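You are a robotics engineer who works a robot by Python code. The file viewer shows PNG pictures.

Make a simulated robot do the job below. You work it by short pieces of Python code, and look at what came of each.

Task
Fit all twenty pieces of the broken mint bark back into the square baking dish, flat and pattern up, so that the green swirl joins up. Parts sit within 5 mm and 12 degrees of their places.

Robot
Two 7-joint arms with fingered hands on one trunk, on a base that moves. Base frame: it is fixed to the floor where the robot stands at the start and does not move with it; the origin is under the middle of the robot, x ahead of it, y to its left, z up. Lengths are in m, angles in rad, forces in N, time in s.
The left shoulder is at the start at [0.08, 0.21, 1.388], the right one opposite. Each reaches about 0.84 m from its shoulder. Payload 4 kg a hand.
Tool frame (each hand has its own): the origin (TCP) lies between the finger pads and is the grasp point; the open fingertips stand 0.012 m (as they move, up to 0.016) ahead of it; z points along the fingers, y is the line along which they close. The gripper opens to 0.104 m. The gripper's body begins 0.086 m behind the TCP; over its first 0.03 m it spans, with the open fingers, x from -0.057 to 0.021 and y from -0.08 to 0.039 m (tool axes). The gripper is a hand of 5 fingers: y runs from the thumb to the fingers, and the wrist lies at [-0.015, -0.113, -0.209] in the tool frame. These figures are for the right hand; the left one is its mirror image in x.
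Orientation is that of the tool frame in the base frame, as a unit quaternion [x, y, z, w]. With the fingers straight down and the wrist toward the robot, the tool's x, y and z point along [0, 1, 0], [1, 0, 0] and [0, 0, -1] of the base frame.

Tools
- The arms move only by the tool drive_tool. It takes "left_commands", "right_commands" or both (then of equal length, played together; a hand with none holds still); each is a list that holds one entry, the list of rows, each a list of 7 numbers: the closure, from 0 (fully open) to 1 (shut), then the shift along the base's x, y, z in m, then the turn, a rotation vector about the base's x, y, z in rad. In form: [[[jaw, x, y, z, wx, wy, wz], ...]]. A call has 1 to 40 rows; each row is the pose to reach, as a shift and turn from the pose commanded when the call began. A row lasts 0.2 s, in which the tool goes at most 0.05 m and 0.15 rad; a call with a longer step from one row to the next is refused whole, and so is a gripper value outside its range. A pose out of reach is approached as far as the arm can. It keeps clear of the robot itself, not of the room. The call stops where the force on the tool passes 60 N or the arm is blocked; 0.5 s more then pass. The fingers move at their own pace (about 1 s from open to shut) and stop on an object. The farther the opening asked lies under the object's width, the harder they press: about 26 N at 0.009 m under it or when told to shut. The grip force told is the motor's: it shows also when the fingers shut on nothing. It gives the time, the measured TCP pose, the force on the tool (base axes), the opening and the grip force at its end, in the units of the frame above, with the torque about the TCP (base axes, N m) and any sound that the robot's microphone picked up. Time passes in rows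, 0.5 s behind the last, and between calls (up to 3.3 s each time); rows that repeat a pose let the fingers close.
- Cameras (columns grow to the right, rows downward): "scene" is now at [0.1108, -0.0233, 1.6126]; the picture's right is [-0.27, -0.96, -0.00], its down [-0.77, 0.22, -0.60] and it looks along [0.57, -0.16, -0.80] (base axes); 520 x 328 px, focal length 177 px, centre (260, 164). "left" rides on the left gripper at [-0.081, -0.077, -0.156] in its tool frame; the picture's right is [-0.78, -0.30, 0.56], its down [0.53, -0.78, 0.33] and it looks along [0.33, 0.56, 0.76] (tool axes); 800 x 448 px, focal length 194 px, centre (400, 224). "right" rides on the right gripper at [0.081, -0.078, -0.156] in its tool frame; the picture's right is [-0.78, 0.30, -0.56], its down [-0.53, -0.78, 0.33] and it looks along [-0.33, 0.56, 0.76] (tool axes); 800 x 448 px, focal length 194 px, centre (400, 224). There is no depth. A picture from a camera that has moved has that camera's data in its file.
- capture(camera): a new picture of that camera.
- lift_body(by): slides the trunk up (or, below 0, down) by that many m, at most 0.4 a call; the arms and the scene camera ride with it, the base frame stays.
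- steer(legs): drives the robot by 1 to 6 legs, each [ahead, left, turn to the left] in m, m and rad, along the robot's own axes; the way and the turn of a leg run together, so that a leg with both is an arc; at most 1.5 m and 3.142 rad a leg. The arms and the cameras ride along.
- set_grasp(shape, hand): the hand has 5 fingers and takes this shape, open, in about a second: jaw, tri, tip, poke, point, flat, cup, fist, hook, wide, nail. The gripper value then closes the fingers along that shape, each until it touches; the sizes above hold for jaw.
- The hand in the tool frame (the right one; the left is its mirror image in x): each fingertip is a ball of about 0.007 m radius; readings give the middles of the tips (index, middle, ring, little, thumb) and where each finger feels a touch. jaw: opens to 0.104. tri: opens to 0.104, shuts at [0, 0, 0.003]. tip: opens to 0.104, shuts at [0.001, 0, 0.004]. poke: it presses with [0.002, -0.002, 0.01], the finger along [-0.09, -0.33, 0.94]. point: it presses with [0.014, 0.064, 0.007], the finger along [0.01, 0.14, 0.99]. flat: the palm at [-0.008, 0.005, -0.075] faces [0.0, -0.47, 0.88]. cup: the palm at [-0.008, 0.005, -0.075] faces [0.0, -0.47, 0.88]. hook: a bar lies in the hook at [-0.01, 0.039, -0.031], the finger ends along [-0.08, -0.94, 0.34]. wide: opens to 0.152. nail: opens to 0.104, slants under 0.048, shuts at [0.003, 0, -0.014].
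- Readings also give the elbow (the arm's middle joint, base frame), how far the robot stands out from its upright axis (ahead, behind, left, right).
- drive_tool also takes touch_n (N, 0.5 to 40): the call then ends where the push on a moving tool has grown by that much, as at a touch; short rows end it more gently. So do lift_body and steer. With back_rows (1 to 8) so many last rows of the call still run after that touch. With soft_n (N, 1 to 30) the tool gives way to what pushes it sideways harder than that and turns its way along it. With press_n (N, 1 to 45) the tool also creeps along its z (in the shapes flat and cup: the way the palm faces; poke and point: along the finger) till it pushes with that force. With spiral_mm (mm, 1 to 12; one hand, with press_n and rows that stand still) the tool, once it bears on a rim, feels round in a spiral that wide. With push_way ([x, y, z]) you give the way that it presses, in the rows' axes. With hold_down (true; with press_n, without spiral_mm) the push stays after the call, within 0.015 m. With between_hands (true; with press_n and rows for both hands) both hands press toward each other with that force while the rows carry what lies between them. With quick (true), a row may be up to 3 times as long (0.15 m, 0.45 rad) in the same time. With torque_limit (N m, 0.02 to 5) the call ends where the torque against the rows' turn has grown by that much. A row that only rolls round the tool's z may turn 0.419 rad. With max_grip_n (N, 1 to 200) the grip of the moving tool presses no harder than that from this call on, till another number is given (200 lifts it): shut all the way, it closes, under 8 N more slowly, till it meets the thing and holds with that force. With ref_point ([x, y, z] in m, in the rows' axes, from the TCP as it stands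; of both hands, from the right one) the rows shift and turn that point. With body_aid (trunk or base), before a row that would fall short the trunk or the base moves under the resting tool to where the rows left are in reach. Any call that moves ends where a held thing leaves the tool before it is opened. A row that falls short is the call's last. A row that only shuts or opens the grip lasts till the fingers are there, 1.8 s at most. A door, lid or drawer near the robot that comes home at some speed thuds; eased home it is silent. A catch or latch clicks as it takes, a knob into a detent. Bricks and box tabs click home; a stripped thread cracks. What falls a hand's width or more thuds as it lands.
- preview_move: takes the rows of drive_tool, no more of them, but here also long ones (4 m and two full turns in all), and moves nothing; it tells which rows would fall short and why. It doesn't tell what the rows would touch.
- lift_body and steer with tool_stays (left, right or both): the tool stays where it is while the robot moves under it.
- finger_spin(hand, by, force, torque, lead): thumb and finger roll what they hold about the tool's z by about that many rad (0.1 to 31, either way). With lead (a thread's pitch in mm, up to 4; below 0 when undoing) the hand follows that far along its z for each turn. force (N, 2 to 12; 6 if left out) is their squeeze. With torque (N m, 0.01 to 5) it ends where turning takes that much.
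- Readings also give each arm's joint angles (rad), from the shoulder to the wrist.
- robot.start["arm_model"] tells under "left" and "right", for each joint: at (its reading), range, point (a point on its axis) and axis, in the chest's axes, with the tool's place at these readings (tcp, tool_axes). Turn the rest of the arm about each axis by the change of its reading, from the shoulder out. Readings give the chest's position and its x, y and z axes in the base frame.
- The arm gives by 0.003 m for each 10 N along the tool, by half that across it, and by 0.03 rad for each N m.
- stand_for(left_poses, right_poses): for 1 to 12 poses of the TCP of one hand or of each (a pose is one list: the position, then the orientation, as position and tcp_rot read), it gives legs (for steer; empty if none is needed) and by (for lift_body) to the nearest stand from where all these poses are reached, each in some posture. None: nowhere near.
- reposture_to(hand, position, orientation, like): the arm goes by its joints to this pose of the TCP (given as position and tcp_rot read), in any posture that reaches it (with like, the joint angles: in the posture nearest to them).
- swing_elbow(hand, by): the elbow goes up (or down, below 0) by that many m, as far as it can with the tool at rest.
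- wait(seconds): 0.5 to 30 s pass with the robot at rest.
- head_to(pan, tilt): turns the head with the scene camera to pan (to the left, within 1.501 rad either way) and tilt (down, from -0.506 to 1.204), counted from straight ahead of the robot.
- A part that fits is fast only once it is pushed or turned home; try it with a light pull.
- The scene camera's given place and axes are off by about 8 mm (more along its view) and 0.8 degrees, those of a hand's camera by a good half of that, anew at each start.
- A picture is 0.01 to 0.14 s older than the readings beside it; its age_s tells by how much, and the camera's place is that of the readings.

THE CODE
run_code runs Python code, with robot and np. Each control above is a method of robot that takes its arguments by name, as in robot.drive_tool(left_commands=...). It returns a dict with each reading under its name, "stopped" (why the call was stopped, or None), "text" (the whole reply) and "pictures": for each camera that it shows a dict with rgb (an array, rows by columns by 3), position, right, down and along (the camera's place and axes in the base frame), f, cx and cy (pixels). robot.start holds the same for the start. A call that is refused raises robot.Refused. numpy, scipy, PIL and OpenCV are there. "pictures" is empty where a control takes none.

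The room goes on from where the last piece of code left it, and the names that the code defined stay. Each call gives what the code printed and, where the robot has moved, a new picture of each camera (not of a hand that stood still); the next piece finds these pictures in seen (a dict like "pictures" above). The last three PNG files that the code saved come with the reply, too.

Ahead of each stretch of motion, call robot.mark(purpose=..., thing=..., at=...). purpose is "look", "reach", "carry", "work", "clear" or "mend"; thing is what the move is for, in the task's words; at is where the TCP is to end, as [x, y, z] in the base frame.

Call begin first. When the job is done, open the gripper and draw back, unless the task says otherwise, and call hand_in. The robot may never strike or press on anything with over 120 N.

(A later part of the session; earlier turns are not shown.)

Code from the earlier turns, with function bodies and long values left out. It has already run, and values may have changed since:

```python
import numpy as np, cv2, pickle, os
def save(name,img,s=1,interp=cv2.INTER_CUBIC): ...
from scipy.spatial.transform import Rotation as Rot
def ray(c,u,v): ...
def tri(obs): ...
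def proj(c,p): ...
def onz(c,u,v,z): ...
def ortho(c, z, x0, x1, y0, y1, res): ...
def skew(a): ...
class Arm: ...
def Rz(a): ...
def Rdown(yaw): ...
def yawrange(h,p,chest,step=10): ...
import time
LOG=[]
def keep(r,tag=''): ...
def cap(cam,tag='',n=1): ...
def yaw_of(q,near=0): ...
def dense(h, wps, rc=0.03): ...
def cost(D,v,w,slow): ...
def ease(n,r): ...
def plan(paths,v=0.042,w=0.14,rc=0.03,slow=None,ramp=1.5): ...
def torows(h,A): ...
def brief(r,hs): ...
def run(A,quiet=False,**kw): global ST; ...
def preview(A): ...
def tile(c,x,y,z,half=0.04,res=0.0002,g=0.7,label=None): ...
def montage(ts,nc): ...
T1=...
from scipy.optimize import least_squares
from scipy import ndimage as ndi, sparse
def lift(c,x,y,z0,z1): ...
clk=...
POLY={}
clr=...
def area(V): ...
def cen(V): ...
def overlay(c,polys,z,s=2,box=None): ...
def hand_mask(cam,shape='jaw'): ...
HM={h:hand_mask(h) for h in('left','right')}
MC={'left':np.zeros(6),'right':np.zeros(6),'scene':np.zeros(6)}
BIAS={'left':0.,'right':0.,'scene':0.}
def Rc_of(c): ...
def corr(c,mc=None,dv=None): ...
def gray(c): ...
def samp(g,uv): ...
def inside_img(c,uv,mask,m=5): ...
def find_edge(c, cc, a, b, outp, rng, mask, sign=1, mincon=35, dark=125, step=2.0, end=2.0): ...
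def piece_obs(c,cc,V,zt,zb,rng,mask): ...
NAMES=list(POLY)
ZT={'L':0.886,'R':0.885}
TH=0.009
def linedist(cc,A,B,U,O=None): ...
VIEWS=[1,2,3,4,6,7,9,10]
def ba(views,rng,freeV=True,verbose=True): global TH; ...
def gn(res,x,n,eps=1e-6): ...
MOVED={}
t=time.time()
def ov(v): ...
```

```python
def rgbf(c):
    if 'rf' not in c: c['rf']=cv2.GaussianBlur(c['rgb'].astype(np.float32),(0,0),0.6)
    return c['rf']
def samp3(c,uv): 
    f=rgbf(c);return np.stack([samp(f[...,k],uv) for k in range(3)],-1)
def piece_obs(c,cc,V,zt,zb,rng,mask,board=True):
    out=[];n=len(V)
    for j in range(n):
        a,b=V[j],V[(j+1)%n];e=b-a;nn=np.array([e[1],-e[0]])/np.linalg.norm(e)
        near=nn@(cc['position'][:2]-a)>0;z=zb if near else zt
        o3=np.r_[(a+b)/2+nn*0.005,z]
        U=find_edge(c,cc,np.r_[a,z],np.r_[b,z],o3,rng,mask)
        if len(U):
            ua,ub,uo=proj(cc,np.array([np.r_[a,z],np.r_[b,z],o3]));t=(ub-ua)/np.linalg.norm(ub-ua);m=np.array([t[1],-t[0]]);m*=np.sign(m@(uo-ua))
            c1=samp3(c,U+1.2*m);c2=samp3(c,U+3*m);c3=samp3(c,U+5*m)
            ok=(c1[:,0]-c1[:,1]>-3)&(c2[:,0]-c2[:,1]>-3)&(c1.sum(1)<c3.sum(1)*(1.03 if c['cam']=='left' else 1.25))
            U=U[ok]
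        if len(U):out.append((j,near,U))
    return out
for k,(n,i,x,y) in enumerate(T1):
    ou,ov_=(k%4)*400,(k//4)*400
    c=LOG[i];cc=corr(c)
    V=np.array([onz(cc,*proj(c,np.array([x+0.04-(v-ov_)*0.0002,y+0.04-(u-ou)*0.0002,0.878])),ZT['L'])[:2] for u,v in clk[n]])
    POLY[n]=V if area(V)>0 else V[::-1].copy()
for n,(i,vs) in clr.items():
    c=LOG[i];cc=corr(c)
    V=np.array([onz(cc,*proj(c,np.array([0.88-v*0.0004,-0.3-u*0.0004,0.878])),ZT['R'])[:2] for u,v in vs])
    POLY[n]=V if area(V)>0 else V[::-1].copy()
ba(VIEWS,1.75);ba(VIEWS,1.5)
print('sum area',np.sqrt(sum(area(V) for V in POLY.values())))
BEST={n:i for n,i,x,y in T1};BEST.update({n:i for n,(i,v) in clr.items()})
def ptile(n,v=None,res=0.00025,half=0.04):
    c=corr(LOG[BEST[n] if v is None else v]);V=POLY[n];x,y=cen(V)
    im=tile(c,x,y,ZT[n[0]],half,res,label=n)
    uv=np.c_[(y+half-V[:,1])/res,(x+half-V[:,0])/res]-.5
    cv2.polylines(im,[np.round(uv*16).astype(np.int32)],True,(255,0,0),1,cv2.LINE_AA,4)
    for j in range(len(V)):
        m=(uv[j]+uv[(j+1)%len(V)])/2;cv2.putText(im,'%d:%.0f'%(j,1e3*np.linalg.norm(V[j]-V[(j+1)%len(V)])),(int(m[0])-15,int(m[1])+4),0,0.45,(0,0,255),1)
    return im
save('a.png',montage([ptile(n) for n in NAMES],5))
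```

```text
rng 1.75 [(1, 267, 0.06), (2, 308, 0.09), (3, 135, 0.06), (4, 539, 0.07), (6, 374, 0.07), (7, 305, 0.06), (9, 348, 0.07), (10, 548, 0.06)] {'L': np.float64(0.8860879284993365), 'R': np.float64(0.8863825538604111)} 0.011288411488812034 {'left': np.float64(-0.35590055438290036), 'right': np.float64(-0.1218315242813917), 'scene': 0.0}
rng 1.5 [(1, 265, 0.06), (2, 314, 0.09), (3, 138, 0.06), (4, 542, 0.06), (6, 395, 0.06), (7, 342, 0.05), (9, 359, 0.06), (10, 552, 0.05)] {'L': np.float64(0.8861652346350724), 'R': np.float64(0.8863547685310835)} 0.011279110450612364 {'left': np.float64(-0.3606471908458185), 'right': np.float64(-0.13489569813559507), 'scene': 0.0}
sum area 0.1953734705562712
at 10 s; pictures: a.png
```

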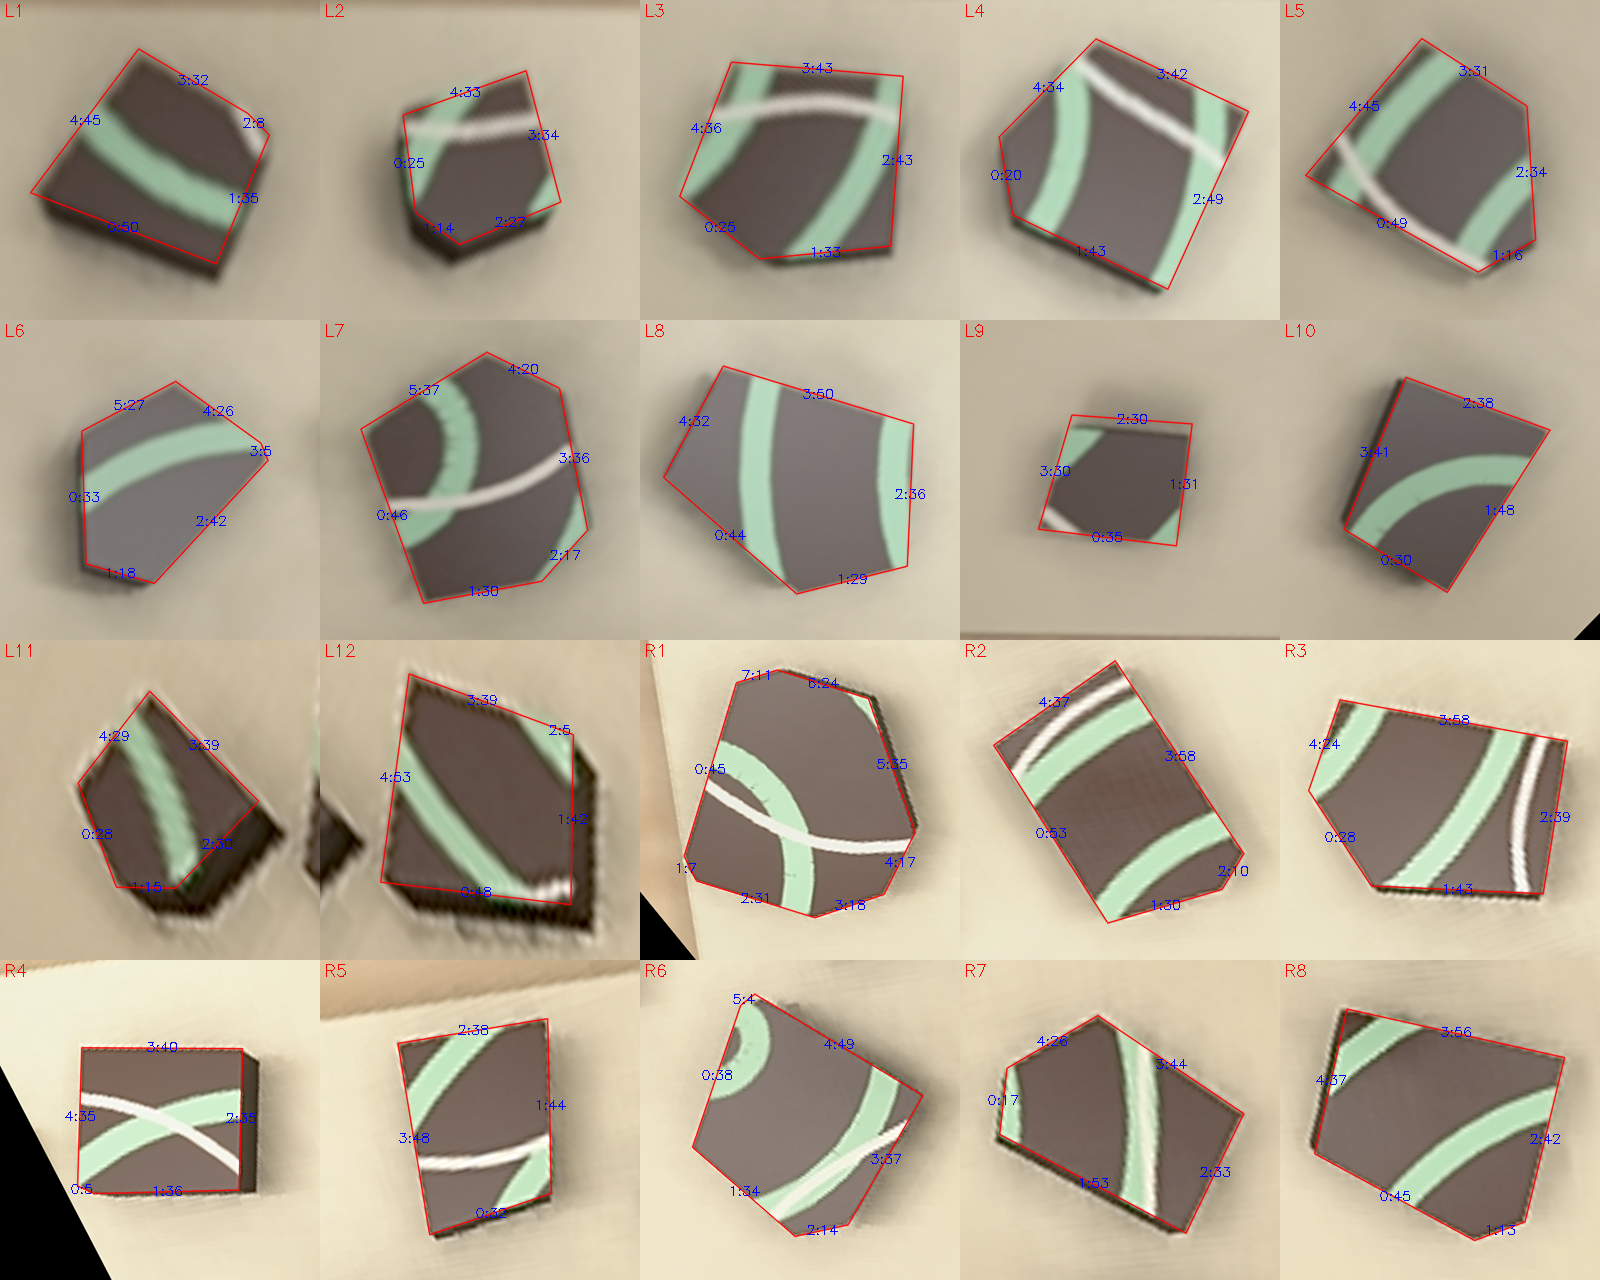

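```python
k=8;n,i,x,y=T1[k];c=LOG[i];cc=corr(c)
V=np.array([onz(cc,*proj(c,np.array([x+0.04-(v-800)*0.0002,y+0.04-(u-0)*0.0002,0.878])),ZT['L'])[:2] for u,v in [(138,930),(296,942),(281,1084),(98,1062)]])
POLY[n]=V if area(V)>0 else V[::-1].copy()
def prof(n,j,ins=0.0013):
    V=POLY[n];a,b=V[j],V[(j+1)%len(V)];L=np.linalg.norm(b-a);t=(b-a)/L;nn=np.array([t[1],-t[0]])
    s=np.arange(-0.03,0.0301,0.0005);p=(a+b)/2+s[:,None]*t-nn*ins
    c=LOG[BEST[n]];col=samp3(c,proj(corr(c),np.c_[p,np.full(len(p),ZT[n[0]])]))
    gr=np.clip((col[:,1]-col[:,0]+5)/30,0,1);wh=np.clip((col[:,0]-110)/60,0,1)*(1-gr)
    return L,np.c_[gr,wh],np.abs(s)<L/2-0.001
E={(n,j):prof(n,j) for n in NAMES for j in range(len(POLY[n]))}
def ecost(a,b):
    La,pa,ma=E[a];Lb,pb,mb=E[b];m=ma&mb[::-1]
    if m.sum()<3:return abs(La-Lb)*1e3+2
    d=np.abs(ndi.gaussian_filter1d(pa*ma[:,None],4,axis=0)-ndi.gaussian_filter1d(pb*mb[:,None],4,axis=0)[::-1])[m].sum()*0.5
    return abs(La-Lb)*1e3*1.5+d*0.5
for a in E:
    if E[a][0]<0.012:continue
    l=sorted((ecost(a,b),b) for b in E if b[0]!=a[0])[:3]
    print(a,'%.0f'%(E[a][0]*1e3),'g%.0f w%.0f'%tuple((E[a][1]*E[a][2][:,None]).sum(0)*.5),[(b,round(float(c),1)) for c,b in l])
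```

```text
('L1', 0) 50 g0 w0 [(('R6', 4), 5.1), (('L10', 1), 6.8), (('L8', 3), 7.1)]
('L1', 1) 35 g9 w2 [(('R4', 2), 3.6), (('L2', 4), 5.7), (('R6', 1), 6.0)]
('L1', 3) 32 g0 w1 [(('L8', 4), 0.3), (('L7', 1), 2.5), (('R7', 2), 2.7)]
('L1', 4) 45 g7 w0 [(('R8', 0), 1.7), (('L5', 4), 4.4), (('L7', 0), 5.6)]
('L2', 0) 25 g15 w2 [(('R3', 4), 7.1), (('L9', 3), 7.9), (('L6', 4), 8.5)]
('L2', 1) 14 g0 w0 [(('R6', 2), 0.0), (('R8', 1), 0.1), (('L11', 1), 2.1)]
('L2', 2) 27 g7 w0 [(('L9', 1), 0.4), (('L11', 0), 3.4), (('L6', 4), 3.9)]
('L2', 3) 34 g5 w3 [(('R4', 4), 2.7), (('R7', 2), 5.0), (('R1', 5), 5.1)]
('L2', 4) 33 g13 w0 [(('L3', 1), 1.4), (('L6', 0), 3.1), (('L5', 2), 3.3)]
('L3', 0) 25 g1 w0 [(('R7', 4), 1.7), (('L6', 5), 2.2), (('R1', 6), 3.6)]
('L3', 1) 33 g13 w0 [(('L2', 4), 1.4), (('L6', 0), 4.7), (('L5', 2), 5.3)]
('L3', 2) 43 g17 w2 [(('L4', 3), 6.0), (('R5', 1), 6.6), (('L4', 1), 7.7)]
('L3', 3) 43 g13 w0 [(('L4', 1), 1.5), (('R5', 1), 5.2), (('L4', 3), 6.6)]
('L3', 4) 36 g20 w3 [(('R8', 4), 6.7), (('L7', 5), 8.1), (('L8', 2), 8.1)]
('L4', 0) 20 g0 w0 [(('L7', 4), 0.7), (('R1', 3), 2.3), (('L6', 1), 3.1)]
('L4', 1) 43 g14 w0 [(('L3', 3), 1.5), (('L12', 1), 4.6), (('L6', 2), 7.6)]
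('L4', 2) 49 g35 w2 [(('L10', 1), 15.0), (('R5', 3), 16.5), (('L12', 0), 16.7)]
('L4', 3) 42 g9 w0 [(('R8', 2), 3.1), (('L12', 1), 4.7), (('L6', 2), 5.3)]
('L4', 4) 34 g9 w3 [(('R6', 1), 2.8), (('L2', 4), 6.0), (('R4', 2), 6.2)]
('L5', 0) 49 g10 w24 [(('L8', 3), 15.6), (('L1', 0), 17.0), (('L10', 1), 17.2)]
('L5', 1) 16 g0 w2 [(('R1', 4), 2.4), (('L6', 1), 2.6), (('L11', 1), 2.8)]
('L5', 2) 34 g11 w0 [(('L2', 4), 3.3), (('L6', 0), 3.5), (('L3', 1), 5.3)]
('L5', 3) 31 g8 w0 [(('L11', 2), 3.9), (('L10', 0), 4.2), (('L8', 4), 4.7)]
('L5', 4) 45 g1 w2 [(('L1', 4), 4.4), (('R8', 0), 5.7), (('L6', 2), 6.1)]
('L6', 0) 33 g10 w0 [(('L2', 4), 3.1), (('L5', 2), 3.5), (('L3', 1), 4.7)]
('L6', 1) 18 g0 w0 [(('R1', 3), 0.8), (('R1', 4), 2.4), (('L5', 1), 2.6)]
('L6', 2) 42 g0 w0 [(('L10', 3), 1.3), (('R4', 3), 2.4), (('L11', 3), 4.7)]
('L6', 4) 26 g10 w0 [(('L2', 2), 3.9), (('R7', 4), 4.9), (('R3', 4), 5.4)]
('L6', 5) 27 g0 w0 [(('R7', 4), 0.6), (('L11', 0), 1.8), (('L3', 0), 2.2)]
('L7', 0) 46 g8 w2 [(('R1', 0), 3.2), (('L1', 4), 5.6), (('R8', 0), 7.8)]
('L7', 1) 30 g0 w0 [(('R2', 1), 1.7), (('L8', 4), 2.3), (('L1', 3), 2.5)]
('L7', 2) 17 g14 w0 [(('R7', 0), 1.2), (('L6', 1), 7.4), (('L5', 1), 7.6)]
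('L7', 3) 36 g7 w3 [(('R1', 5), 4.4), (('R4', 1), 5.1), (('R4', 4), 5.3)]
('L7', 4) 20 g0 w0 [(('L4', 0), 0.7), (('R1', 3), 2.9), (('L6', 1), 3.8)]
('L7', 5) 37 g9 w0 [(('R5', 2), 4.2), (('R2', 4), 4.7), (('R6', 0), 4.8)]
('L8', 0) 44 g14 w0 [(('L4', 3), 5.5), (('R3', 1), 6.1), (('R5', 1), 6.7)]
('L8', 1) 29 g3 w0 [(('R3', 0), 0.8), (('R2', 1), 2.1), (('L11', 0), 2.2)]
('L8', 2) 36 g34 w0 [(('L3', 4), 8.1), (('R8', 4), 11.6), (('L3', 1), 12.4)]
('L8', 3) 50 g15 w0 [(('R6', 4), 4.9), (('L1', 0), 7.1), (('R2', 0), 8.0)]
('L8', 4) 32 g0 w0 [(('L1', 3), 0.3), (('L7', 1), 2.3), (('R7', 2), 2.5)]
('L9', 0) 35 g6 w5 [(('L2', 3), 5.8), (('L7', 3), 5.8), (('R4', 1), 6.5)]
('L9', 1) 27 g7 w0 [(('L2', 2), 0.4), (('L11', 0), 3.8), (('L8', 1), 3.9)]
('L9', 2) 30 g7 w0 [(('L10', 0), 0.7), (('L11', 2), 1.4), (('R2', 1), 2.5)]
('L9', 3) 26 g11 w3 [(('L2', 2), 5.2), (('R3', 4), 6.2), (('R7', 4), 6.5)]
('L10', 0) 30 g8 w0 [(('L9', 2), 0.7), (('R1', 2), 1.5), (('L7', 1), 3.5)]
('L10', 1) 48 g9 w0 [(('R6', 4), 4.9), (('R5', 3), 5.4), (('L1', 0), 6.8)]
('L10', 2) 38 g0 w0 [(('R3', 2), 0.4), (('L11', 3), 0.5), (('R2', 4), 2.1)]
('L10', 3) 41 g0 w0 [(('L6', 2), 1.3), (('R4', 3), 1.4), (('L11', 3), 3.6)]
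('L11', 0) 28 g0 w0 [(('R3', 0), 1.7), (('L6', 5), 1.8), (('L8', 1), 2.2)]
('L11', 1) 15 g0 w0 [(('R6', 2), 2.0), (('L2', 1), 2.1), (('R8', 1), 2.2)]
('L11', 2) 30 g7 w0 [(('L9', 2), 1.4), (('R1', 2), 2.3), (('L7', 1), 3.5)]
('L11', 3) 39 g0 w0 [(('R3', 2), 0.1), (('L10', 2), 0.5), (('R4', 3), 2.3)]
('L11', 4) 29 g5 w1 [(('L8', 1), 4.6), (('R3', 0), 4.7), (('L7', 1), 4.7)]
('L12', 0) 48 g11 w5 [(('R5', 3), 7.0), (('R1', 0), 10.0), (('L1', 0), 10.6)]
('L12', 1) 42 g8 w3 [(('L4', 1), 4.6), (('L4', 3), 4.7), (('R5', 1), 4.8)]
('L12', 3) 39 g5 w2 [(('L11', 3), 2.8), (('R3', 2), 2.9), (('L10', 2), 3.3)]
('L12', 4) 53 g8 w2 [(('L1', 0), 9.4), (('R7', 1), 9.7), (('L7', 0), 11.9)]
('R1', 0) 45 g7 w3 [(('L7', 0), 3.2), (('R8', 0), 3.8), (('L1', 4), 6.1)]
('R1', 2) 31 g7 w0 [(('L10', 0), 1.5), (('L11', 2), 2.3), (('R2', 1), 3.7)]
('R1', 3) 18 g0 w0 [(('L6', 1), 0.8), (('L4', 0), 2.3), (('L7', 4), 2.9)]
('R1', 4) 17 g0 w3 [(('L5', 1), 2.4), (('L6', 1), 2.4), (('L11', 1), 5.1)]
('R1', 5) 35 g4 w0 [(('R4', 1), 3.1), (('R2', 4), 4.1), (('L7', 3), 4.4)]
('R1', 6) 24 g3 w0 [(('L3', 0), 3.6), (('R7', 4), 4.6), (('L6', 5), 5.2)]
('R2', 0) 53 g14 w3 [(('R7', 1), 3.6), (('L8', 3), 8.0), (('R8', 3), 11.0)]
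('R2', 1) 30 g3 w0 [(('L7', 1), 1.7), (('L8', 1), 2.1), (('L9', 2), 2.5)]
('R2', 3) 58 g15 w4 [(('R3', 3), 3.4), (('R8', 3), 13.0), (('R6', 4), 18.9)]
('R2', 4) 37 g0 w0 [(('R4', 1), 1.0), (('L10', 2), 2.1), (('R3', 2), 2.5)]
('R3', 0) 28 g2 w0 [(('L8', 1), 0.8), (('L11', 0), 1.7), (('L7', 1), 3.1)]
('R3', 1) 43 g10 w5 [(('L12', 1), 5.0), (('L8', 0), 6.1), (('R8', 2), 6.7)]
('R3', 2) 39 g0 w0 [(('L11', 3), 0.1), (('L10', 2), 0.4), (('R4', 3), 2.4)]
('R3', 3) 58 g15 w5 [(('R2', 3), 3.4), (('R8', 3), 10.7), (('L8', 3), 14.8)]
('R3', 4) 24 g12 w0 [(('R1', 6), 5.2), (('L6', 4), 5.4), (('L9', 3), 6.2)]
('R4', 1) 36 g0 w0 [(('R2', 4), 1.0), (('R1', 5), 3.1), (('L10', 2), 3.1)]
('R4', 2) 35 g8 w4 [(('L1', 1), 3.6), (('L7', 5), 5.6), (('L4', 4), 6.2)]
('R4', 3) 40 g0 w0 [(('L10', 3), 1.4), (('L11', 3), 2.3), (('R3', 2), 2.4)]
('R4', 4) 35 g9 w3 [(('L2', 3), 2.7), (('L7', 3), 5.3), (('R7', 2), 7.7)]
('R5', 0) 32 g12 w1 [(('L10', 0), 5.3), (('L11', 2), 5.7), (('L3', 1), 6.3)]
('R5', 1) 44 g10 w3 [(('R7', 3), 4.5), (('L12', 1), 4.8), (('L3', 3), 5.2)]
('R5', 2) 38 g13 w1 [(('L7', 5), 4.2), (('R6', 0), 4.8), (('R8', 4), 5.1)]
('R5', 3) 48 g11 w4 [(('L10', 1), 5.4), (('L12', 0), 7.0), (('L7', 0), 8.3)]
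('R6', 0) 38 g14 w1 [(('L7', 5), 4.8), (('R5', 2), 4.8), (('R8', 4), 6.1)]
('R6', 1) 34 g6 w3 [(('L4', 4), 2.8), (('R7', 2), 5.5), (('L1', 1), 6.0)]
('R6', 2) 14 g0 w0 [(('L2', 1), 0.0), (('R8', 1), 0.1), (('L11', 1), 2.0)]
('R6', 3) 37 g0 w6 [(('R2', 4), 3.8), (('L10', 2), 4.7), (('R4', 1), 4.8)]
('R6', 4) 49 g8 w1 [(('L8', 3), 4.9), (('L10', 1), 4.9), (('L1', 0), 5.1)]
('R7', 0) 17 g14 w0 [(('L7', 2), 1.2), (('L5', 1), 7.1), (('L6', 1), 8.1)]
('R7', 1) 53 g11 w3 [(('R2', 0), 3.6), (('L12', 4), 9.7), (('L1', 0), 10.8)]
('R7', 2) 33 g0 w0 [(('L8', 4), 2.5), (('L1', 3), 2.7), (('R4', 1), 4.6)]
('R7', 3) 44 g7 w4 [(('R5', 1), 4.5), (('L4', 3), 5.7), (('R3', 1), 7.0)]
('R7', 4) 26 g0 w0 [(('L6', 5), 0.6), (('L3', 0), 1.7), (('L11', 0), 2.4)]
('R8', 0) 45 g8 w0 [(('L1', 4), 1.7), (('R1', 0), 3.8), (('L5', 4), 5.7)]
('R8', 1) 13 g0 w0 [(('L2', 1), 0.1), (('R6', 2), 0.1), (('L11', 1), 2.2)]
('R8', 2) 42 g9 w0 [(('L4', 3), 3.1), (('L6', 2), 5.1), (('L10', 3), 6.4)]
('R8', 3) 56 g11 w0 [(('R3', 3), 10.7), (('R2', 0), 11.0), (('R6', 4), 11.6)]
('R8', 4) 37 g13 w0 [(('R5', 2), 5.1), (('R6', 0), 6.1), (('L3', 4), 6.7)]
at 10 s; pictures: none, as the robot has not moved
```

```python
LOC={n:POLY[n]-cen(POLY[n]) for n in NAMES}
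def R2(a): return np.array([[np.cos(a),-np.sin(a)],[np.sin(a),np.cos(a)]])
def place(n,T): return LOC[n]@R2(T[2]).T+T[:2]
EC={(a,b):ecost(a,b) for a in E for b in E if a[0]!=b[0] and abs(E[a][0]-E[b][0])<0.003}
GAP=0.0015
def attach(Va,j,n,k):
    a,b=Va[j],Va[(j+1)%len(Va)];t=(b-a)/np.linalg.norm(b-a);nn=np.array([t[1],-t[0]])
    W=LOC[n];c,d=W[k],W[(k+1)%len(W)];an=np.arctan2(-t[1],-t[0])-np.arctan2(*(d-c)[::-1])
    return np.r_[(a+b)/2+nn*GAP-R2(an)@((c+d)/2),an]
def sep(A,B):
    best=-1
    for P_,Q in((A,B),(B,A)):
        e=np.roll(P_,-1,0)-P_;nn=np.c_[e[:,1],-e[:,0]]/np.linalg.norm(e,axis=1)[:,None]
        best=max(best,((Q@nn.T)-(P_*nn).sum(1)).min(0).max())
    return best
def score_add(S,n,V):
    sc=0;prs=[];c=V.mean(0);Vn=np.roll(V,-1,0)
    for m,(T,W) in S.items():
        if np.linalg.norm(W.mean(0)-c)>0.085:continue
        s=sep(V,W)
        if s<-0.002:return None,None
        if s>0.005:continue
        Wn=np.roll(W,-1,0)
        D=np.maximum(np.linalg.norm(V[:,None]-Wn[None],axis=2),np.linalg.norm(Vn[:,None]-W[None],axis=2))
        i,j=np.unravel_index(D.argmin(),D.shape)
        if D[i,j]<0.0045 and ((n,i),(m,j)) in EC:
            sc+=min(E[(n,i)][0],0.035)*300+3-EC[((n,i),(m,j))]*0.7-max(0,D[i,j]-0.002)*1000;prs.append(((n,int(i)),(m,int(j))))
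        elif s<0.003 and D[i,j]>0.012: sc-=3
    if len(prs)>1: sc+=6*(len(prs)-1)
    return sc,prs
beam=[(0,{'L7':(np.zeros(3),LOC['L7'])},[])]
t=time.time()
for step in range(19):
    nb={}
    for sc,S,prs in beam:
        used={e for p in prs for e in p}
        for (a,b),c in EC.items():
            if a[0] in S and b[0] not in S and a not in used and c<9 and E[a][0]>0.02:
                T=attach(S[a[0]][1],a[1],*b);V=place(b[0],T);s,p=score_add(S,b[0],V)
                if s is None or not p:continue
                key=frozenset(frozenset(x) for x in prs+p)
                if key not in nb or nb[key][0]<sc+s: nb[key]=(sc+s,{**S,b[0]:(T,V)},prs+p)
    if not nb:break
    beam=sorted(nb.values(),key=lambda x:-x[0])[:12]
print(time.time()-t,len(beam[0][1]),[round(b[0],1) for b in beam]);SOL={n:v[0] for n,v in beam[0][1].items()};PAIRS=beam[0][2];print(PAIRS)
def render(SOL,x0,y0,half=0.15,res=0.0003,lab=True):
    N=int(2*half/res);im=np.full((N,N,3),230,np.uint8)
    xs=x0+half-(np.arange(N)+.5)*res;ys=y0+half-(np.arange(N)+.5)*res;X,Y=np.meshgrid(xs,ys,indexing='ij')
    for n,T in SOL.items():
        V=place(n,T);uv=np.c_[(y0+half-V[:,1])/res,(x0+half-V[:,0])/res]-.5
        m=np.zeros((N,N),np.uint8);cv2.fillPoly(m,[np.round(uv*16).astype(np.int32)],1,8,4);m=m>0
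        p=(np.c_[X[m],Y[m]]-T[:2])@R2(T[2])+cen(POLY[n]);c=LOG[BEST[n]]
        im[m]=samp3(c,proj(corr(c),np.c_[p,np.full(len(p),ZT[n[0]])]))
        if lab:cv2.putText(im,n,tuple((uv.mean(0)+[-15,5]).astype(int)),0,0.7,(255,255,0),2)
    return im
save('a.png',render(SOL,0,0,0.18,0.0004))
```

```text
13.484217643737793 20 [np.float64(435.8), np.float64(435.5), np.float64(434.8), np.float64(434.7), np.float64(434.7), np.float64(434.7), np.float64(434.3), np.float64(434.3), np.float64(434.0), np.float64(433.2), np.float64(433.2), np.float64(433.1)]
[(('R6', 0), ('L7', 5)), (('R1', 0), ('L7', 0)), (('R1', 1), ('R6', 5)), (('L4', 0), ('L7', 4)), (('L4', 4), ('R6', 1)), (('L10', 1), ('R6', 4)), (('L10', 0), ('R1', 2)), (('L6', 1), ('R1', 3)), (('L6', 2), ('L10', 3)), (('L3', 4), ('L7', 3)), (('L3', 3), ('L4', 1)), (('R7', 0), ('L7', 2)), (('R7', 4), ('L3', 0)), (('R2', 1), ('L7', 1)), (('R2', 2), ('R1', 7)), (('R2', 0), ('R7', 1)), (('R5', 0), ('L3', 1)), (('R5', 1), ('R7', 3)), (('R8', 1), ('R6', 2)), (('R8', 2), ('L4', 3)), (('R3', 4), ('R1', 6)), (('R3', 3), ('R2', 3)), (('R4', 1), ('L10', 2)), (('R4', 0), ('L6', 3)), (('L1', 4), ('R8', 0)), (('L1', 1), ('R4', 2)), (('L2', 2), ('L6', 4)), (('L2', 3), ('R4', 4)), (('L5', 1), ('R1', 4)), (('L5', 2), ('L6', 0)), (('L11', 0), ('L6', 5)), (('L11', 1), ('L2', 1)), (('L11', 4), ('L5', 3)), (('L9', 3), ('L2', 0)), (('L9', 2), ('L11', 2)), (('L12', 1), ('R3', 1)), (('L8', 1), ('L9', 1))]
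at 10 s; pictures: a.png
```

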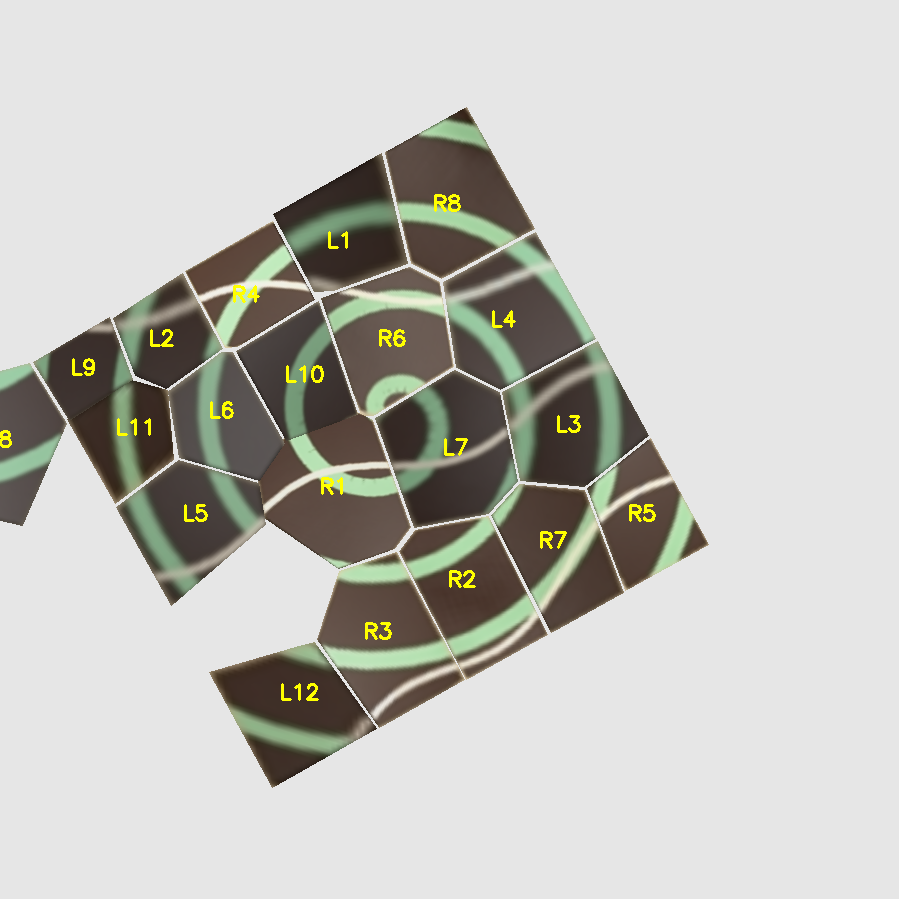

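```python
V=POLY['L12'];print(V)
POLY['L12']=np.delete(V,3,0)
ba(VIEWS,1.5)
LOC={n:POLY[n]-cen(POLY[n]) for n in NAMES}
SOL['L8']=attach(place('L5',SOL['L5']),0,'L8',3)
# rotate so that the square is axis-aligned
V=place('R8',SOL['R8']);e=V[4]-V[3];a0=np.arctan2(e[1],e[0]);print(np.degrees(a0))
for n in SOL: SOL[n]=np.r_[R2(-a0)@SOL[n][:2],SOL[n][2]-a0]
allV=np.vstack([place(n,SOL[n]) for n in NAMES]);c0=(allV.max(0)+allV.min(0))/2;print(allV.max(0)-allV.min(0))
for n in SOL:SOL[n][:2]-=c0
def topology():
    W={n:place(n,SOL[n]) for n in NAMES};prs=[];wall=[]
    for i,n in enumerate(NAMES):
        V=W[n];Vn=np.roll(V,-1,0)
        for j in range(len(V)):
            for ax in(0,1):
                for sg in(1,-1):
                    if sg*V[j,ax]>0.096 and sg*Vn[j,ax]>0.096:wall.append((n,j,ax,sg))
        for m in NAMES[i+1:]:
            U=W[m];Un=np.roll(U,-1,0)
            D=np.maximum(np.linalg.norm(V[:,None]-Un[None],axis=2),np.linalg.norm(Vn[:,None]-U[None],axis=2))
            a,b=np.unravel_index(D.argmin(),D.shape)
            if D[a,b]<0.006 and np.linalg.norm(V[a]-Vn[a])>0.009:prs.append((n,a,m,b))
    return prs,wall
PR,WALL=topology();print(len(PR),len(WALL))
def solres(x,fixS=None):
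    W={n:place(n,x[2+3*i:5+3*i]) for i,n in enumerate(NAMES)};out=[]
    for n,a,m,b in PR:
        p,q=W[n][a],W[n][(a+1)%len(W[n])];r_,s=W[m][b],W[m][(b+1)%len(W[m])]
        t=(q-p)+(r_-s);t/=np.linalg.norm(t);nn=np.array([t[1],-t[0]])
        out+=[nn@(s-p)-x[0],nn@(r_-q)-x[0]]
    for n,j,ax,sg in WALL:
        out+=[x[1]/2-sg*W[n][j,ax],x[1]/2-sg*W[n][(j+1)%len(W[n]),ax]]
    if fixS:out.append((x[1]-fixS)*100)
    return np.array(out)*1e3
x0=np.r_[0.001,0.2,np.concatenate([SOL[n] for n in NAMES])]
f=least_squares(solres,x0,loss='soft_l1',f_scale=0.2);print(f.x[:2],np.abs(f.fun).mean(),np.abs(f.fun).max())
for S_ in(0.198,0.2,0.202,0.204,0.206):
    g=least_squares(solres,x0,loss='soft_l1',f_scale=0.2,args=(S_,));print(g.x[:2],g.cost)
for i,n in enumerate(NAMES):SOL[n]=f.x[2+3*i:5+3*i].copy()
save('a.png',render(SOL,0,0,0.11,0.00022))
ts=[]
for v in(1,2,3,4):ts.append(tile(corr(LOG[v]),0.645,-0.265,0.895,0.13,0.0004,g=2.2))
save('b.png',montage(ts,2))
```

```text
[[ 0.53148216 -0.01134449]
 [ 0.52584574 -0.0589055 ]
 [ 0.56833488 -0.05951381]
 [ 0.57014066 -0.05478675]
 [ 0.58352355 -0.0184436 ]]
rng 1.5 [(1, 271, 0.06), (2, 313, 0.08), (3, 139, 0.05), (4, 545, 0.06), (6, 407, 0.06), (7, 352, 0.05), (9, 361, 0.06), (10, 581, 0.05)] {'L': np.float64(0.8862308197680343), 'R': np.float64(0.8863907703020775)} 0.011286972911085012 {'left': np.float64(-0.3597037546832702), 'right': np.float64(-0.13459896739886854), 'scene': 0.0}
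29.263336794814048
[0.2004574  0.20074704]
39 17
[0.00139676 0.19973739] 0.08232498507265161 0.7869065627110193
[0.00087608 0.19800001] 0.7440760781627813
[0.00147562 0.2       ] 0.6192894072512485
[0.00207397 0.20199998] 0.8431873436283468
[0.00266242 0.20399997] 1.3506816301072795
[0.00323992 0.20599996] 2.0294376744354694
at 10 s; pictures: a.png, b.png
```

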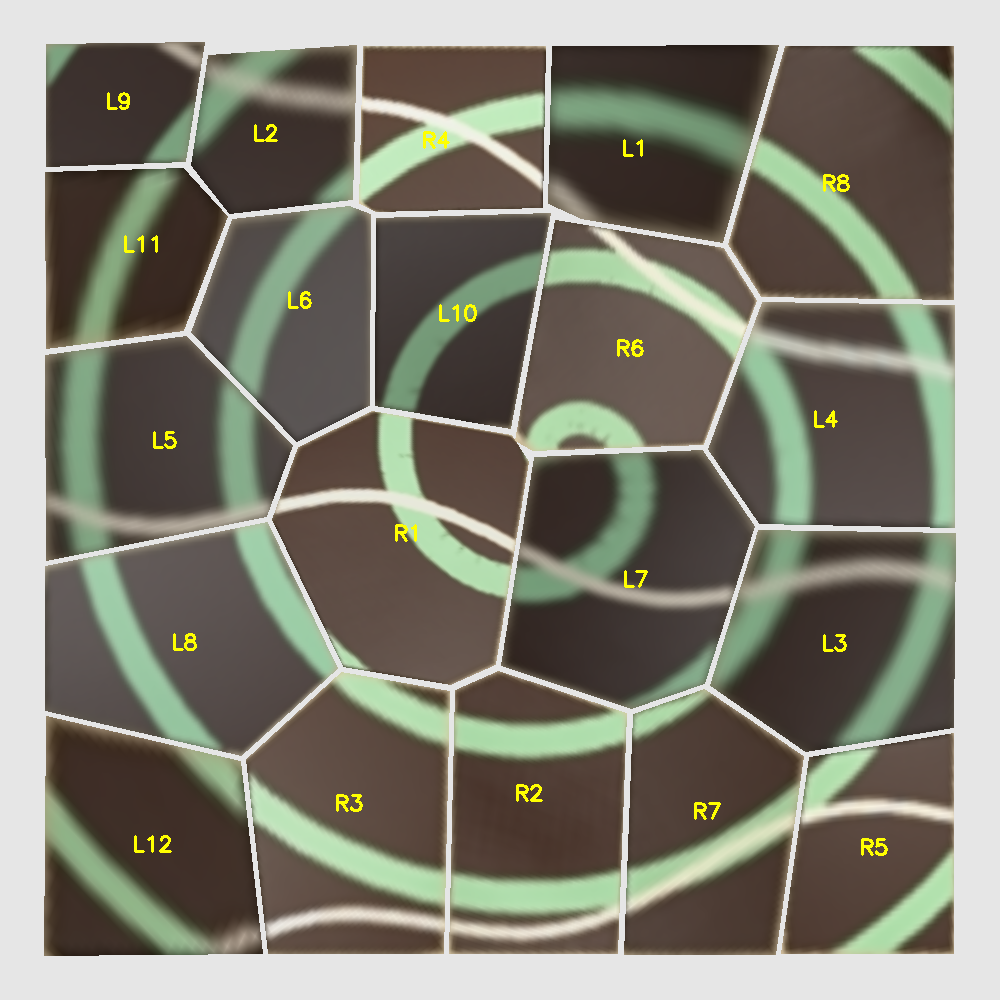

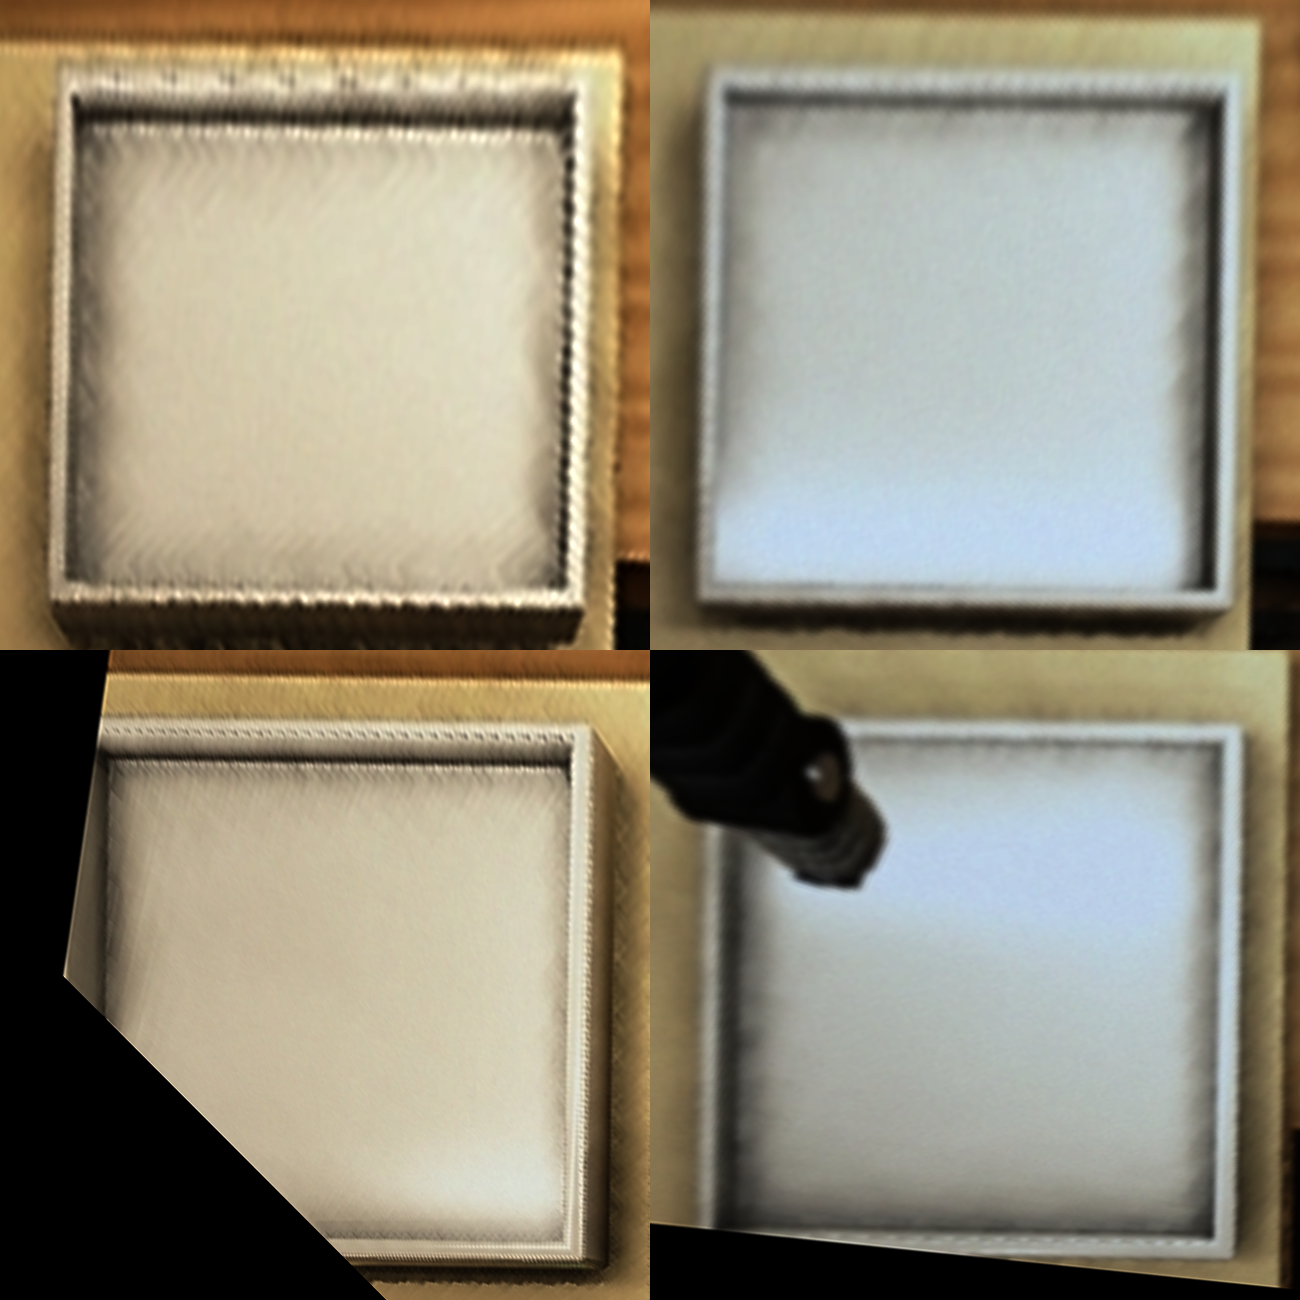

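```python
def crop(c,u0,v0,u1,v1,s,g=1):
    im=cv2.resize(c['rgb'][v0:v1,u0:u1],None,fx=s,fy=s,interpolation=cv2.INTER_CUBIC)
    return ((im/255.)**g*255).astype(np.uint8)
save('a.png',crop(LOG[3],0,0,300,240,5,2))
save('b.png',crop(LOG[7],600,40,800,290,5,2))
save('c.png',crop(LOG[6],0,90,160,280,6,2.5))
```

```text
at 10 s; pictures: a.png, b.png, c.png
```

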